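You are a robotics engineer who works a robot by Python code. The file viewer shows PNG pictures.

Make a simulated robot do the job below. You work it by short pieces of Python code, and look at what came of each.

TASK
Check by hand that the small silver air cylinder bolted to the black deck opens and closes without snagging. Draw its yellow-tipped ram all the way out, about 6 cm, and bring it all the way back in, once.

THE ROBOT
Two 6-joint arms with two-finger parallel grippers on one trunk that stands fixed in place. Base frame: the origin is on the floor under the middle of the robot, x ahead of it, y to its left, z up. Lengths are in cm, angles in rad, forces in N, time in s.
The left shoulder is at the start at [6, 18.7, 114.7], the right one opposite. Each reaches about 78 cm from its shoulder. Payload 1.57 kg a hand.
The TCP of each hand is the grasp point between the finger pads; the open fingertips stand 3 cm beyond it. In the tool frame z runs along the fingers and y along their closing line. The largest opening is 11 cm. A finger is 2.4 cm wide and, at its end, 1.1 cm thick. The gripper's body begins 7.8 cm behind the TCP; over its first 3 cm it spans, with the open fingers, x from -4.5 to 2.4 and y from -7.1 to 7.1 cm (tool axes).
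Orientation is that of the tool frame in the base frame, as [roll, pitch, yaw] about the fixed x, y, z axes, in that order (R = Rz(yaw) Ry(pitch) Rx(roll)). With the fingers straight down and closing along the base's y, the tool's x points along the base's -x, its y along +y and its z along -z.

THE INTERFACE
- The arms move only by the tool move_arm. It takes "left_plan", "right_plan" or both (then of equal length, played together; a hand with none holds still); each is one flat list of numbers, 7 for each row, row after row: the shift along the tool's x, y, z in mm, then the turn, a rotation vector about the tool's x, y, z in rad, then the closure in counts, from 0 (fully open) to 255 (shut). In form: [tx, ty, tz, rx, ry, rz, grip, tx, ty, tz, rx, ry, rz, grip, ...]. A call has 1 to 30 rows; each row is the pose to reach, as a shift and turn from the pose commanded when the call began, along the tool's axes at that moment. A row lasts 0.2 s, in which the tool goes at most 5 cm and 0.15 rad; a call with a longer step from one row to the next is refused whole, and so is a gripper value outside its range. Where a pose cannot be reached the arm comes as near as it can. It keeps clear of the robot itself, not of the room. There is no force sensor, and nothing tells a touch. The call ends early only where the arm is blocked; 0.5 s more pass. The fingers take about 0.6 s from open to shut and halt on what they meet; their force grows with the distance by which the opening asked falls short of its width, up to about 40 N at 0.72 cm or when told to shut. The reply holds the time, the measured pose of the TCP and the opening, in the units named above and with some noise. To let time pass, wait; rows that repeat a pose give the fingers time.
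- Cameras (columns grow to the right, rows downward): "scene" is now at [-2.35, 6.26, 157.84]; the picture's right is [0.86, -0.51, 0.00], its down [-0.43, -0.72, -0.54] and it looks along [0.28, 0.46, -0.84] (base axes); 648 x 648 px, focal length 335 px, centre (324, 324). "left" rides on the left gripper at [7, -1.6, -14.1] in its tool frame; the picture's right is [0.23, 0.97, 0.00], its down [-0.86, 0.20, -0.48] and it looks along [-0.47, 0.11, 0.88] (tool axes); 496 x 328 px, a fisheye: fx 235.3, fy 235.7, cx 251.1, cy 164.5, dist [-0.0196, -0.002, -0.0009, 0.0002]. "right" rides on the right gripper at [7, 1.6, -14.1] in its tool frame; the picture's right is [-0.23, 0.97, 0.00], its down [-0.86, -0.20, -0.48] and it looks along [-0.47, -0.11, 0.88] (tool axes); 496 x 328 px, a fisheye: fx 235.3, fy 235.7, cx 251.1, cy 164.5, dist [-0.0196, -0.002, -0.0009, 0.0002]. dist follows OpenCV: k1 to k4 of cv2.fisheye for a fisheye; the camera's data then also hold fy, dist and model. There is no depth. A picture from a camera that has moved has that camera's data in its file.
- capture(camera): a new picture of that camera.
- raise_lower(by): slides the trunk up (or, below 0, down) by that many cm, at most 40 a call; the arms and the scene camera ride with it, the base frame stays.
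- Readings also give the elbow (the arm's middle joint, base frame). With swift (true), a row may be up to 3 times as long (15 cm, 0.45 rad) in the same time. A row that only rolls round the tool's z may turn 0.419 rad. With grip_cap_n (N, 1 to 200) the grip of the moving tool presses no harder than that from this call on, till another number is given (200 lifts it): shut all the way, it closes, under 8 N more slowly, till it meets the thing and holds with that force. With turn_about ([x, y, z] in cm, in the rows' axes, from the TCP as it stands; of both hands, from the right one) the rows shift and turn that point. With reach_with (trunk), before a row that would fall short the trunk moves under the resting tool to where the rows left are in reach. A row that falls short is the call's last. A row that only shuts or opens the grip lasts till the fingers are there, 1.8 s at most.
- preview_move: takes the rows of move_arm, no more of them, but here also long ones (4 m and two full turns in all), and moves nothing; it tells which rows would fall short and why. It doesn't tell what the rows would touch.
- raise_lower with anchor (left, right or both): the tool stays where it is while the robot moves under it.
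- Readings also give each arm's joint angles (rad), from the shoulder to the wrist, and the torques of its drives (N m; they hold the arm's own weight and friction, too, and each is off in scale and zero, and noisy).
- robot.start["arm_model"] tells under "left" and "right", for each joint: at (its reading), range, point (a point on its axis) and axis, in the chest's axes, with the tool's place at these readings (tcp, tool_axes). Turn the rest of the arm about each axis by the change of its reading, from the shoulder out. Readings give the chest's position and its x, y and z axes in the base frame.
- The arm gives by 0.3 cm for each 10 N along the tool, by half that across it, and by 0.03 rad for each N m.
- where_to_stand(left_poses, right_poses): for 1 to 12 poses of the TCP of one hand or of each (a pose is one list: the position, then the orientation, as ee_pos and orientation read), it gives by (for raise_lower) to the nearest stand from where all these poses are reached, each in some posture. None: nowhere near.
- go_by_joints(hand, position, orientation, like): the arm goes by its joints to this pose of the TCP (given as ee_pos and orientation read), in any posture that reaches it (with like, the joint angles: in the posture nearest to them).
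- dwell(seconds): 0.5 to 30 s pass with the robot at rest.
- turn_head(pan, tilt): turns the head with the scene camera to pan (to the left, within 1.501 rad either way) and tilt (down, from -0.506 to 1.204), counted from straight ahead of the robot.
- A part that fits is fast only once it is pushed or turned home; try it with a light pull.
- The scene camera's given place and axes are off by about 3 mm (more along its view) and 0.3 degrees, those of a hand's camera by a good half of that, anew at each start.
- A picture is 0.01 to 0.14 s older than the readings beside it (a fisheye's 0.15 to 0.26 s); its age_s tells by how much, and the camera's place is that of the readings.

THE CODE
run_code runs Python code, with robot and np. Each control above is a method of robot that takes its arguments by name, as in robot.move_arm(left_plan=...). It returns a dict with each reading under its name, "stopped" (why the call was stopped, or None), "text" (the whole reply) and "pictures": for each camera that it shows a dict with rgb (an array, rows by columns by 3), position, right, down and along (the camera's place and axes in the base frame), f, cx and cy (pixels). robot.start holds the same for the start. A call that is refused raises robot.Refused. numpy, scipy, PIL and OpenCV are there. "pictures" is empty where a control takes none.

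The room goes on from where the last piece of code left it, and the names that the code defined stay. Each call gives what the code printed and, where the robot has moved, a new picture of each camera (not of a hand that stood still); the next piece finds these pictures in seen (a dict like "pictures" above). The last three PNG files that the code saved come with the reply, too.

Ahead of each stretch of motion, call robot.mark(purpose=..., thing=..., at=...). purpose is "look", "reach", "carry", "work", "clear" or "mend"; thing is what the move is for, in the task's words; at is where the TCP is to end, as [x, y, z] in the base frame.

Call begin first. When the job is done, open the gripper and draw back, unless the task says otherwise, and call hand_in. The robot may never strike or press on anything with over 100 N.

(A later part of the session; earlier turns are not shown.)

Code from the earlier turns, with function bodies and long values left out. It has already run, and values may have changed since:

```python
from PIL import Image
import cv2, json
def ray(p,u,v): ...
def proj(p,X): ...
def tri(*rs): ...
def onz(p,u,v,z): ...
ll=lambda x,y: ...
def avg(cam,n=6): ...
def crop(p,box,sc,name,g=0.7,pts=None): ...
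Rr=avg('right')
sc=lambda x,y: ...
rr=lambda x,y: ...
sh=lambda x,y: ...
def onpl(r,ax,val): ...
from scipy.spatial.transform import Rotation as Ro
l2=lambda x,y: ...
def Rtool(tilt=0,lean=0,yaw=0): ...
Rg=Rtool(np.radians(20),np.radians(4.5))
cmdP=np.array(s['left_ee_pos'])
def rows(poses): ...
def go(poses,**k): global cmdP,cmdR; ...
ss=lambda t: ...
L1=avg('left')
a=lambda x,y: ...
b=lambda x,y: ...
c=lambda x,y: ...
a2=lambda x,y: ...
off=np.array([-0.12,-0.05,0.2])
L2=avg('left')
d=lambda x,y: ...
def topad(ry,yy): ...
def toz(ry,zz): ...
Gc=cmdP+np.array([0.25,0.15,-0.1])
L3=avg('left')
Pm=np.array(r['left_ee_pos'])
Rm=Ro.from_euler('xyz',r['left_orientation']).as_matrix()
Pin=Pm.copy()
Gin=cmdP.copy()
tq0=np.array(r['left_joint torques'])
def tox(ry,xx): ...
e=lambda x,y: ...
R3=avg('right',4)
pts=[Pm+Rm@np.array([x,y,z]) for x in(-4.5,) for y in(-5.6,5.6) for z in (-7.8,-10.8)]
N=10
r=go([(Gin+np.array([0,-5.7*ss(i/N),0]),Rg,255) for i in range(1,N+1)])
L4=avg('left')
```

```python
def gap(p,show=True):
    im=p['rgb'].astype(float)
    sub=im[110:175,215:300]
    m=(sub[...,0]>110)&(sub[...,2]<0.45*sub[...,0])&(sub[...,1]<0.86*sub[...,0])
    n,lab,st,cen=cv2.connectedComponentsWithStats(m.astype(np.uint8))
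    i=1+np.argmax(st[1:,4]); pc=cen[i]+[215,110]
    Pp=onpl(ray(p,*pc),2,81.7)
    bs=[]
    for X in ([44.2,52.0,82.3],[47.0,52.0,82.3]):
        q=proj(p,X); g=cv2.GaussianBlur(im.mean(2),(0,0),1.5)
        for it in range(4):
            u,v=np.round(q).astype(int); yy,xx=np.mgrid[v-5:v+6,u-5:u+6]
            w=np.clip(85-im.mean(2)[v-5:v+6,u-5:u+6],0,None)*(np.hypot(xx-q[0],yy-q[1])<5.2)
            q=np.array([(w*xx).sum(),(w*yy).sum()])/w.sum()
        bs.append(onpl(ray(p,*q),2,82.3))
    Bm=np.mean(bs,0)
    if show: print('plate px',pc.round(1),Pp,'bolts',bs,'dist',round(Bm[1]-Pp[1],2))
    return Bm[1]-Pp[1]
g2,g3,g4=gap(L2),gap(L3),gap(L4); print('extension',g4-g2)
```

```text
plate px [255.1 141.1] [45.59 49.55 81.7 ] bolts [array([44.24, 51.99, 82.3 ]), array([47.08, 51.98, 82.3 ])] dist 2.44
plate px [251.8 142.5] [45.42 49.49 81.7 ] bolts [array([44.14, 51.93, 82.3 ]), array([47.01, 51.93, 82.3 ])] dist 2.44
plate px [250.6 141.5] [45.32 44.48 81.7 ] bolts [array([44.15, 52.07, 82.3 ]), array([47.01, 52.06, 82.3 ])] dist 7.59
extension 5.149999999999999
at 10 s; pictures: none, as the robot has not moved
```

```python
r=go([(Gin+np.array([0,-y,0]),Rg,255) for y in (6.0,6.4,6.75,6.95)])
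L5=avg('left')
crop(L5,(170,10,350,210),5,'a.png',g=0.8)
print(np.array(r['left_ee_pos'])-Pin, np.array(r['left_joint torques'])-tq0)
g5=gap(L5);print('extension',g5-g2)
```

```text
t: 11.5
left_ee_pos: [45.41, 42.61, 82.75]
left_orientation: [3.07, -0.367, 1.598]
left_opening: 3.71
left_joint angles: [0.368, 1.03, 0.0, 1.648, -0.908, 0.412, -1.094]
left_joint torques: [-9.73, -12.0, 0.64, 1.47, 1.66, -2.72, 0.32]
left_elbow: [30.4, 28.02, 126.57]
right_ee_pos: [43.72, 5.86, 102.38]
right_orientation: [-3.138, -0.002, -3.141]
right_opening: 10.99
right_joint angles: [-0.569, 0.682, 0.0, 1.342, 0.0, 1.117, 0.569]
right_joint torques: [0.36, -16.43, 1.02, -4.66, 0.04, 0.06, 0.01]
right_elbow: [23.26, -7.48, 134.62]
left joints allow a turn about the tool's z of: [1.92, -4.014]
trunk travel left (down, up): [-67.5, 31.5]
chest position: [0.22, 0.5, 114.69]
chest axes: [[1.0, 0.0005, -0.0013], [-0.0005, 1.0, -0.0049], [0.0013, 0.0049, 1.0]]
head pan, tilt: [1.037, 0.998]
[-0.04 -5.92 -0.04] [-8.89  5.41  0.09  4.08  1.99 -2.48  0.14]
plate px [251.1 141.4] [45.36 43.57 81.7 ] bolts [array([44.16, 52.12, 82.3 ]), array([47.01, 52.11, 82.3 ])] dist 8.54
extension 6.109999999999992
at 12 s; pictures: scene, left, a.png
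```

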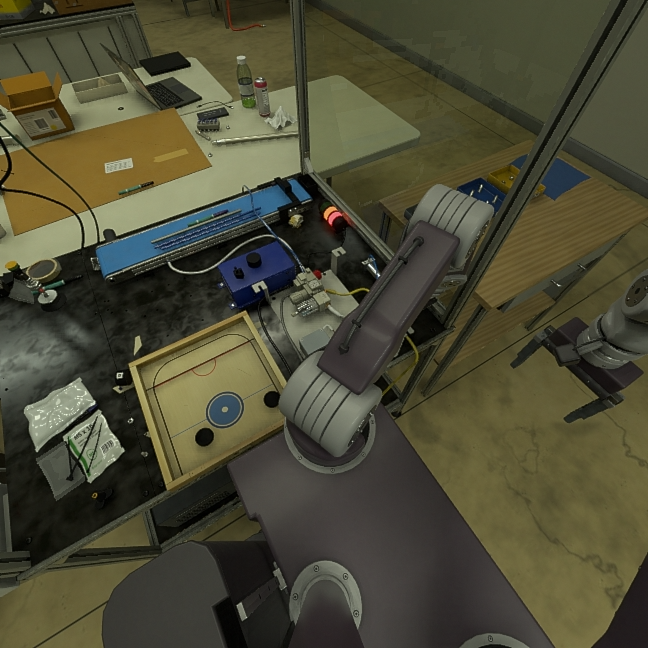

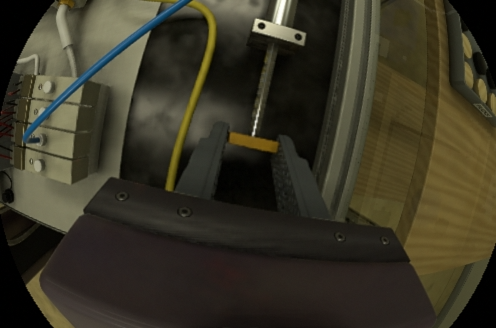

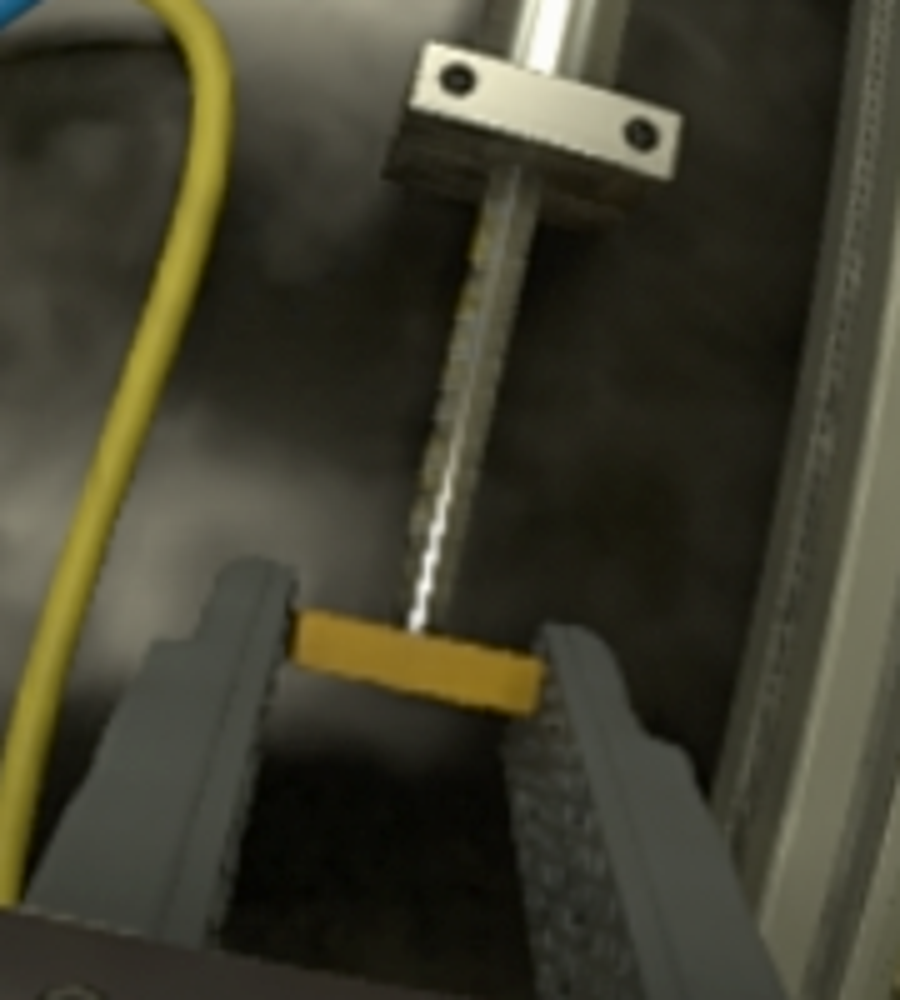

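```python
r=go([(Gin+np.array([0,-y,0]),Rg,255) for y in (7.1,7.25)])
L6=avg('left')
print(np.array(r['left_ee_pos'])-Pin, np.array(r['left_joint torques'])-tq0)
g6=gap(L6);print('extension',g6-g2)
```

```text
t: 12.2
left_ee_pos: [45.41, 42.27, 82.71]
left_orientation: [3.068, -0.365, 1.598]
left_opening: 3.71
left_joint angles: [0.363, 1.025, 0.0, 1.656, -0.915, 0.408, -1.082]
left_joint torques: [-9.66, -13.03, 0.57, 0.88, 1.56, -2.79, 0.29]
left_elbow: [30.17, 28.2, 126.36]
right_ee_pos: [43.73, 5.83, 102.38]
right_orientation: [-3.138, -0.002, -3.141]
right_opening: 10.99
right_joint angles: [-0.569, 0.682, 0.0, 1.344, 0.002, 1.117, 0.569]
right_joint torques: [-0.42, -16.2, 0.97, -4.83, 0.01, 0.2, 0.08]
right_elbow: [23.26, -7.48, 134.62]
left joints allow a turn about the tool's z of: [1.92, -4.014]
trunk travel left (down, up): [-67.5, 31.5]
chest position: [0.22, 0.52, 114.68]
chest axes: [[1.0, 0.0002, -0.0013], [-0.0002, 1.0, -0.0051], [0.0013, 0.0051, 1.0]]
head pan, tilt: [1.037, 0.998]
[-0.04 -6.26 -0.08] [-8.82  4.38  0.02  3.49  1.89 -2.55  0.11]
plate px [251.7 139.7] [45.43 43.46 81.7 ] bolts [array([44.21, 51.93, 82.3 ]), array([47.05, 51.93, 82.3 ])] dist 8.47
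extension 6.034999999999997
at 12 s; pictures: scene
```

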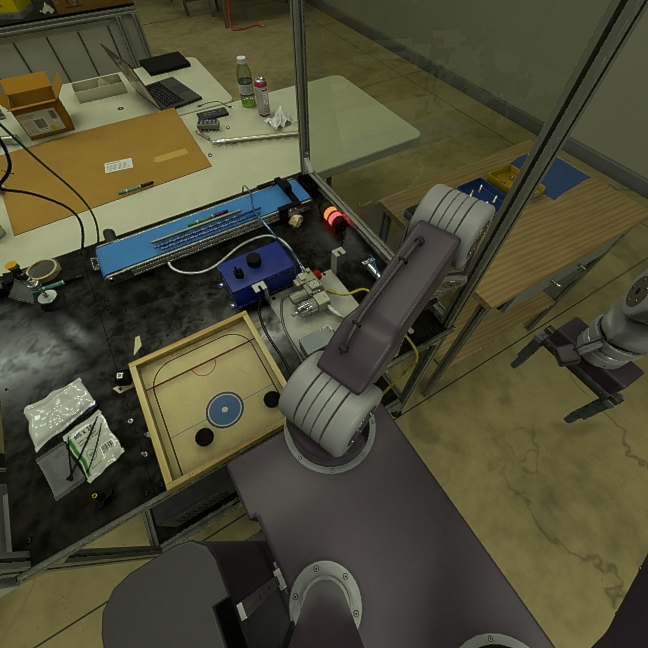

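```python
crop(L6,(170,10,350,210),4,'b.png',g=0.8)
robot.mark(purpose="work",thing="air cylinder's ram, pushed back in",at=[float(x) for x in (Pin+[0,-0.2,0]).round(1)])
N=13
r=go([(Gin+np.array([0,-7.25+(7.25+0.55)*ss(i/N),0]),Rg,255) for i in range(1,N+1)])
L7=avg('left')
crop(L7,(170,10,350,210),6,'a.png',g=0.8)
print(np.array(r['left_ee_pos'])-Pin, np.array(r['left_joint torques'])-tq0)
g7=gap(L7);print('extension',g7-g2)
```

```text
t: 14.9
left_ee_pos: [45.36, 48.23, 82.67]
left_orientation: [3.073, -0.341, 1.589]
left_opening: 3.67
left_joint angles: [0.522, 1.094, 0.0, 1.47, -0.66, 0.431, -1.501]
left_joint torques: [7.61, -20.06, 0.6, -6.74, -1.89, 0.11, 0.35]
left_elbow: [29.47, 31.92, 124.8]
right_ee_pos: [43.69, 5.33, 102.36]
right_orientation: [-3.141, -0.002, -3.141]
right_opening: 10.99
right_joint angles: [-0.574, 0.686, 0.0, 1.335, -0.002, 1.119, 0.574]
right_joint torques: [-1.02, -15.4, 1.13, -5.06, 0.04, 0.3, 0.11]
right_elbow: [23.35, -7.37, 134.52]
left joints allow a turn about the tool's z of: [1.571, -4.363]
trunk travel left (down, up): [-67.5, 31.5]
chest position: [0.16, -0.33, 114.59]
chest axes: [[1.0, -0.0007, -0.0017], [0.0007, 1.0, 0.0015], [0.0017, -0.0015, 1.0]]
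head pan, tilt: [1.037, 0.998]
[-0.09 -0.3  -0.12] [ 8.45 -2.65  0.05 -4.13 -1.56  0.35  0.17]
plate px [252.8 138.3] [45.5  49.56 81.7 ] bolts [array([44.18, 52.01, 82.3 ]), array([47.06, 52.  , 82.3 ])] dist 2.44
extension 0.009999999999990905
at 15 s; pictures: scene, right, left, b.png, a.png
```

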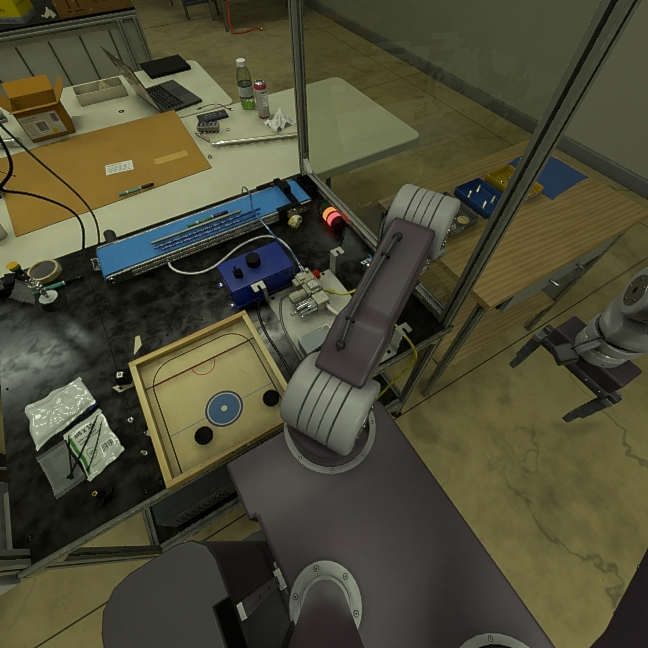

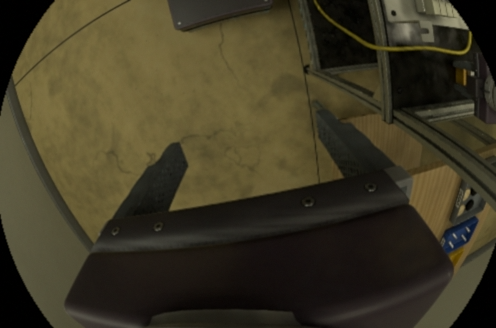

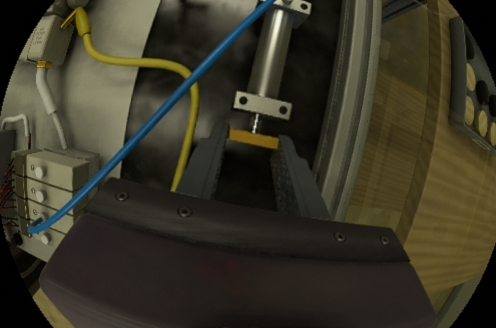

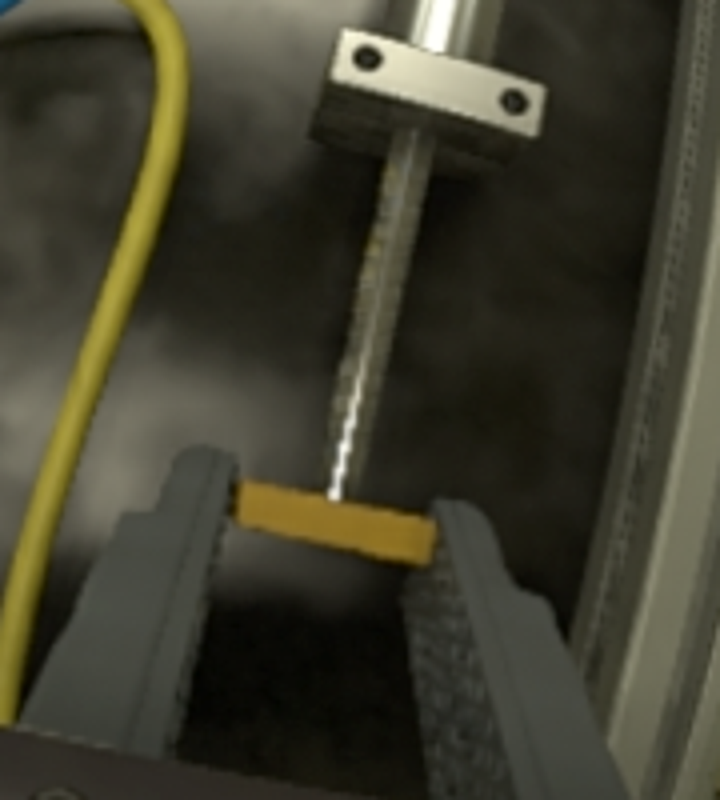

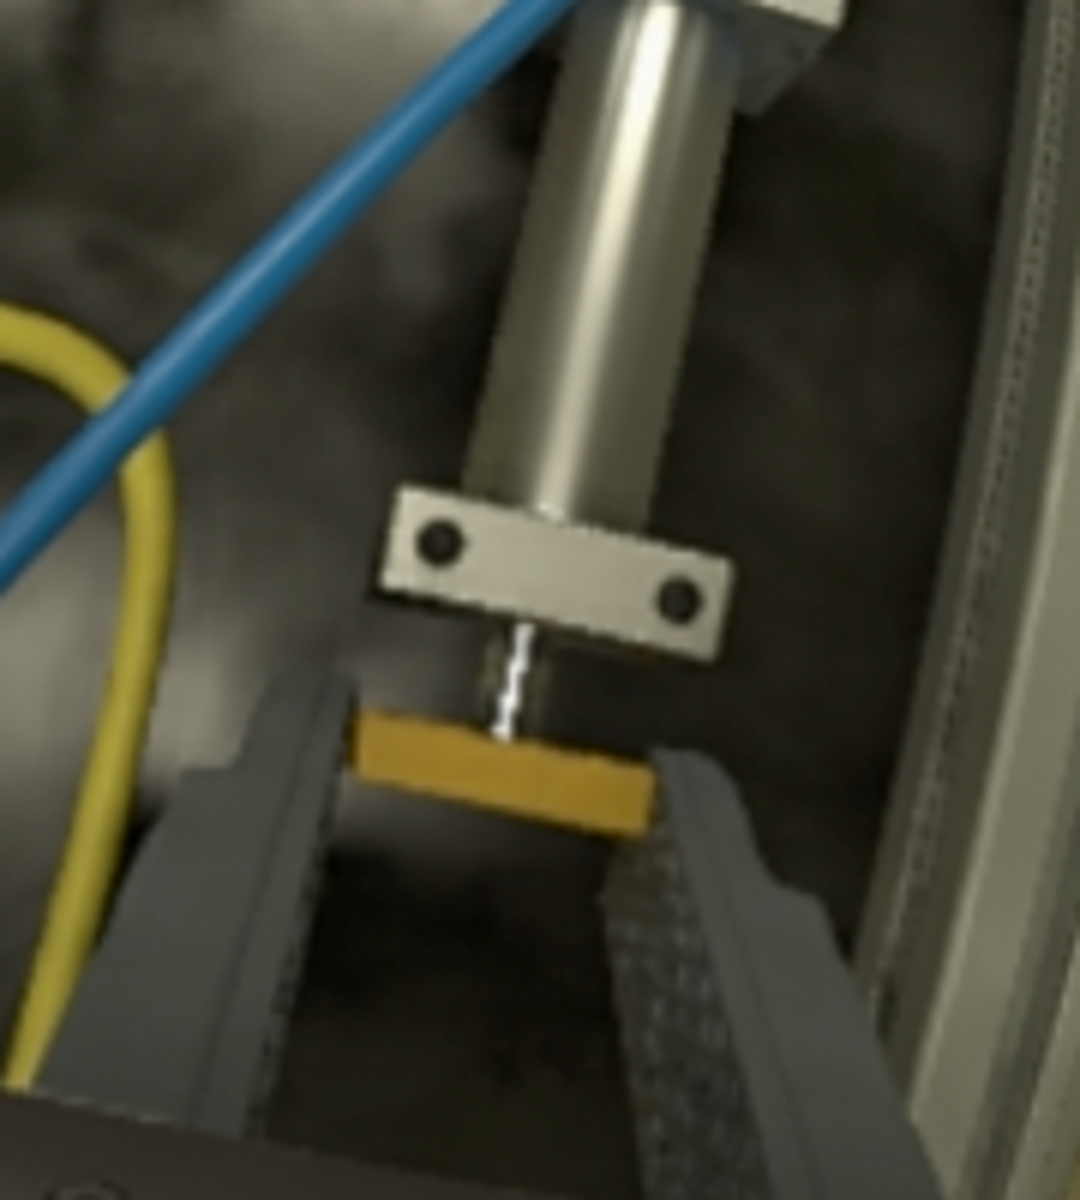

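```python
Q=Gin+np.array([0,-0.15,0]); E=Q-15*Rg[:,2]+np.array([-1.5,0,0])
robot.mark(purpose="clear",thing="yellow tip of the air cylinder's ram",at=[float(x) for x in (E+off).round(1)])
N=9
path=[(Q,Rg,255),(Q,Rg,116)]
for i in range(1,N+1):
    u=ss(i/N)
    path.append((Q-15*u*Rg[:,2]+np.array([-1.5,0,0])*max(0,(u-.6)/.4)**2,Rg,round(116*(1-ss(min(1,max(0,(i-6)/3)))))))
r=go(path)
L8=avg('left')
crop(L8,(220,0,320,120),9,'a.png',g=0.85)
def dist_far(p):
    im=p['rgb'].astype(float); q=proj(p,[45.45,49.55,81.7]); u,v=np.round(q).astype(int)
    sub=im[v-15:v+16,u-22:u+23]
    m=(sub[...,0]>110)&(sub[...,2]<0.45*sub[...,0])&(sub[...,1]<0.86*sub[...,0])
    yy,xx=np.nonzero(m); return onpl(ray(p,xx.mean()+u-22,yy.mean()+v-15),2,81.7)
print('plate before',dist_far(L1),'after',dist_far(L8))
```

```text
t: 17.7
left_ee_pos: [42.91, 43.28, 96.92]
left_orientation: [3.061, -0.35, 1.597]
left_opening: 10.98
left_joint angles: [0.431, 0.614, 0.0, 1.792, -0.539, 0.583, -1.559]
left_joint torques: [-0.12, -12.6, 0.59, -2.71, -0.18, 0.14, 0.05]
left_elbow: [23.26, 26.98, 136.05]
right_ee_pos: [43.73, 5.68, 102.23]
right_orientation: [-3.14, -0.002, -3.141]
right_opening: 10.99
right_joint angles: [-0.574, 0.688, 0.0, 1.333, 0.0, 1.122, 0.574]
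right_joint torques: [-0.38, -16.68, 0.94, -4.59, 0.02, 0.04, 0.11]
right_elbow: [23.23, -7.4, 134.6]
left joints allow a turn about the tool's z of: [1.396, -4.538]
trunk travel left (down, up): [-67.5, 31.5]
chest position: [0.11, 0.11, 114.6]
chest axes: [[1.0, 0.0, -0.0013], [0.0, 1.0, -0.0012], [0.0013, 0.0012, 1.0]]
head pan, tilt: [1.037, 0.998]
plate before [45.37 49.51 81.7 ] after [45.25 49.71 81.7 ]
at 18 s; pictures: scene, right, left, a.png
```

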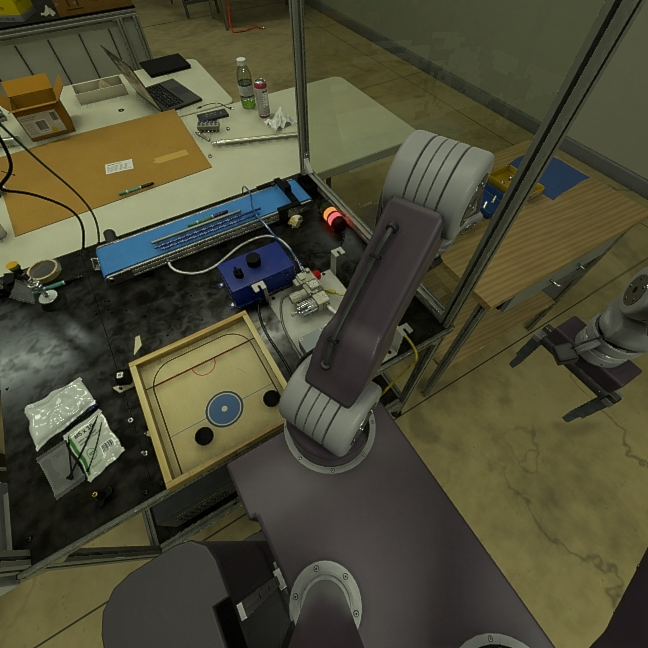

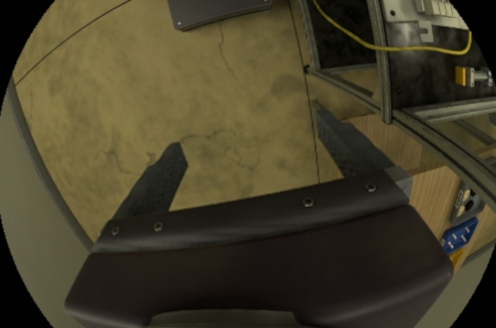

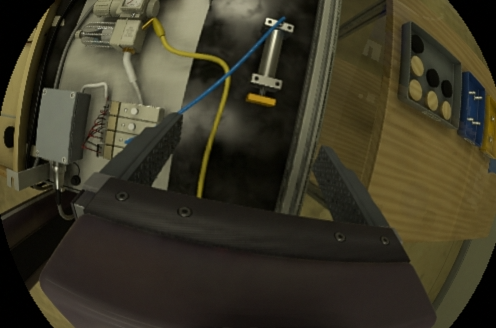

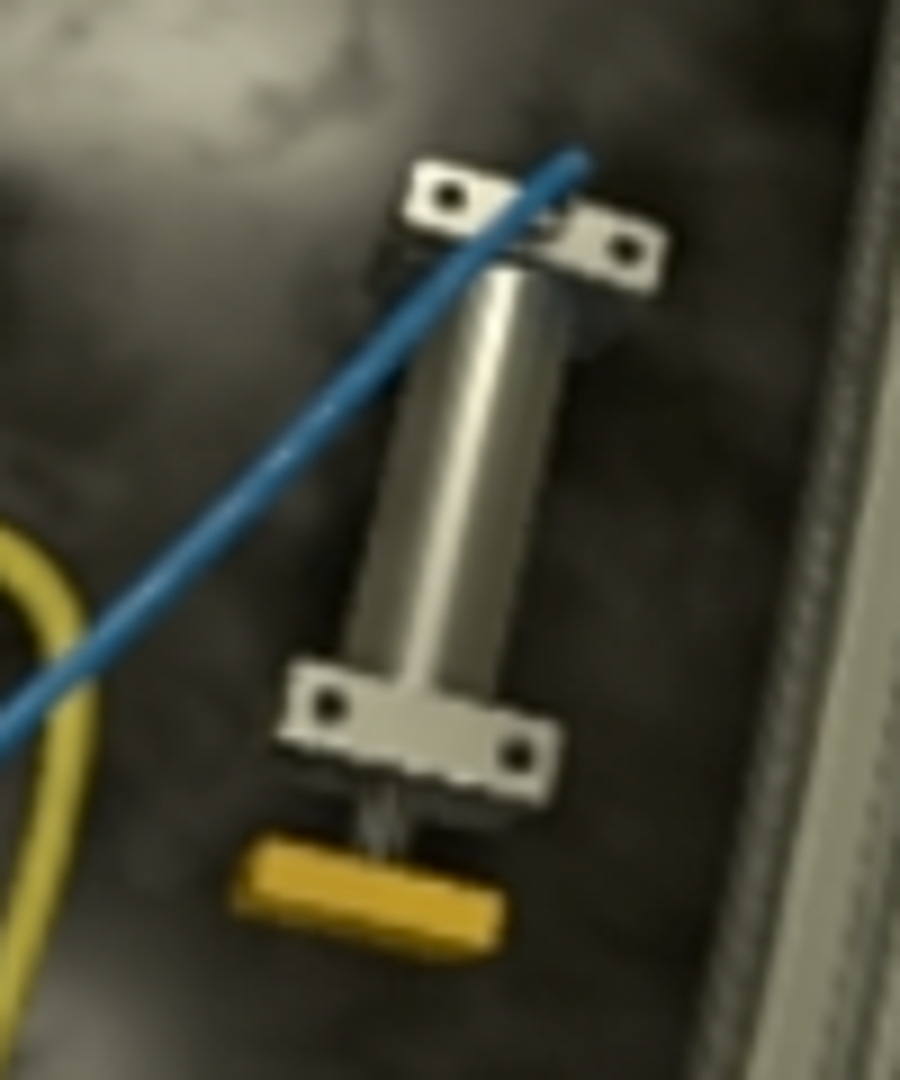

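```python
f=lambda x,y:ray(L8,220+x/9-.5,y/9-.5)
print('after ',(onpl(f(329,705),2,82.3)[1]+onpl(f(517,754),2,82.3)[1])/2-onpl(f(382,862),2,81.7)[1])
print('before',(onpl(a(279,728),2,82.3)[1]+onpl(a(501,786),2,82.3)[1])/2-onpl(a(342,915),2,81.7)[1])
R8=avg('right',6)
im=np.hstack([Rr['rgb'][50:106,440:496],R8['rgb'][50:106,440:496]])
Image.fromarray(im).resize((1120,560),Image.BICUBIC).save('a.png')
```

```text
after  1.990000000000002
before 1.9950000000000045
at 18 s; pictures: a.png
```

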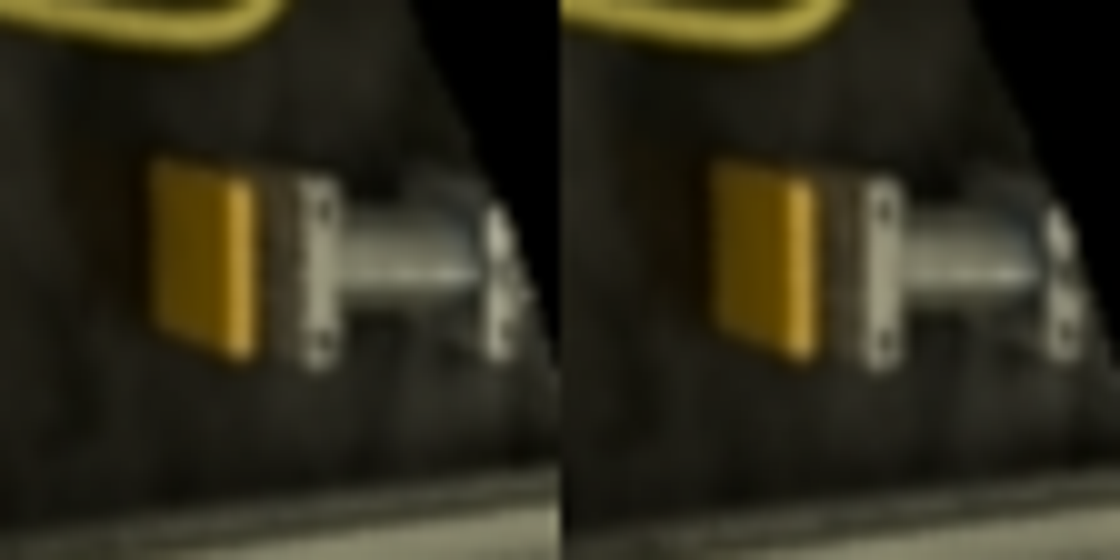

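Request:
hand_in()

```text
Handed in.
```

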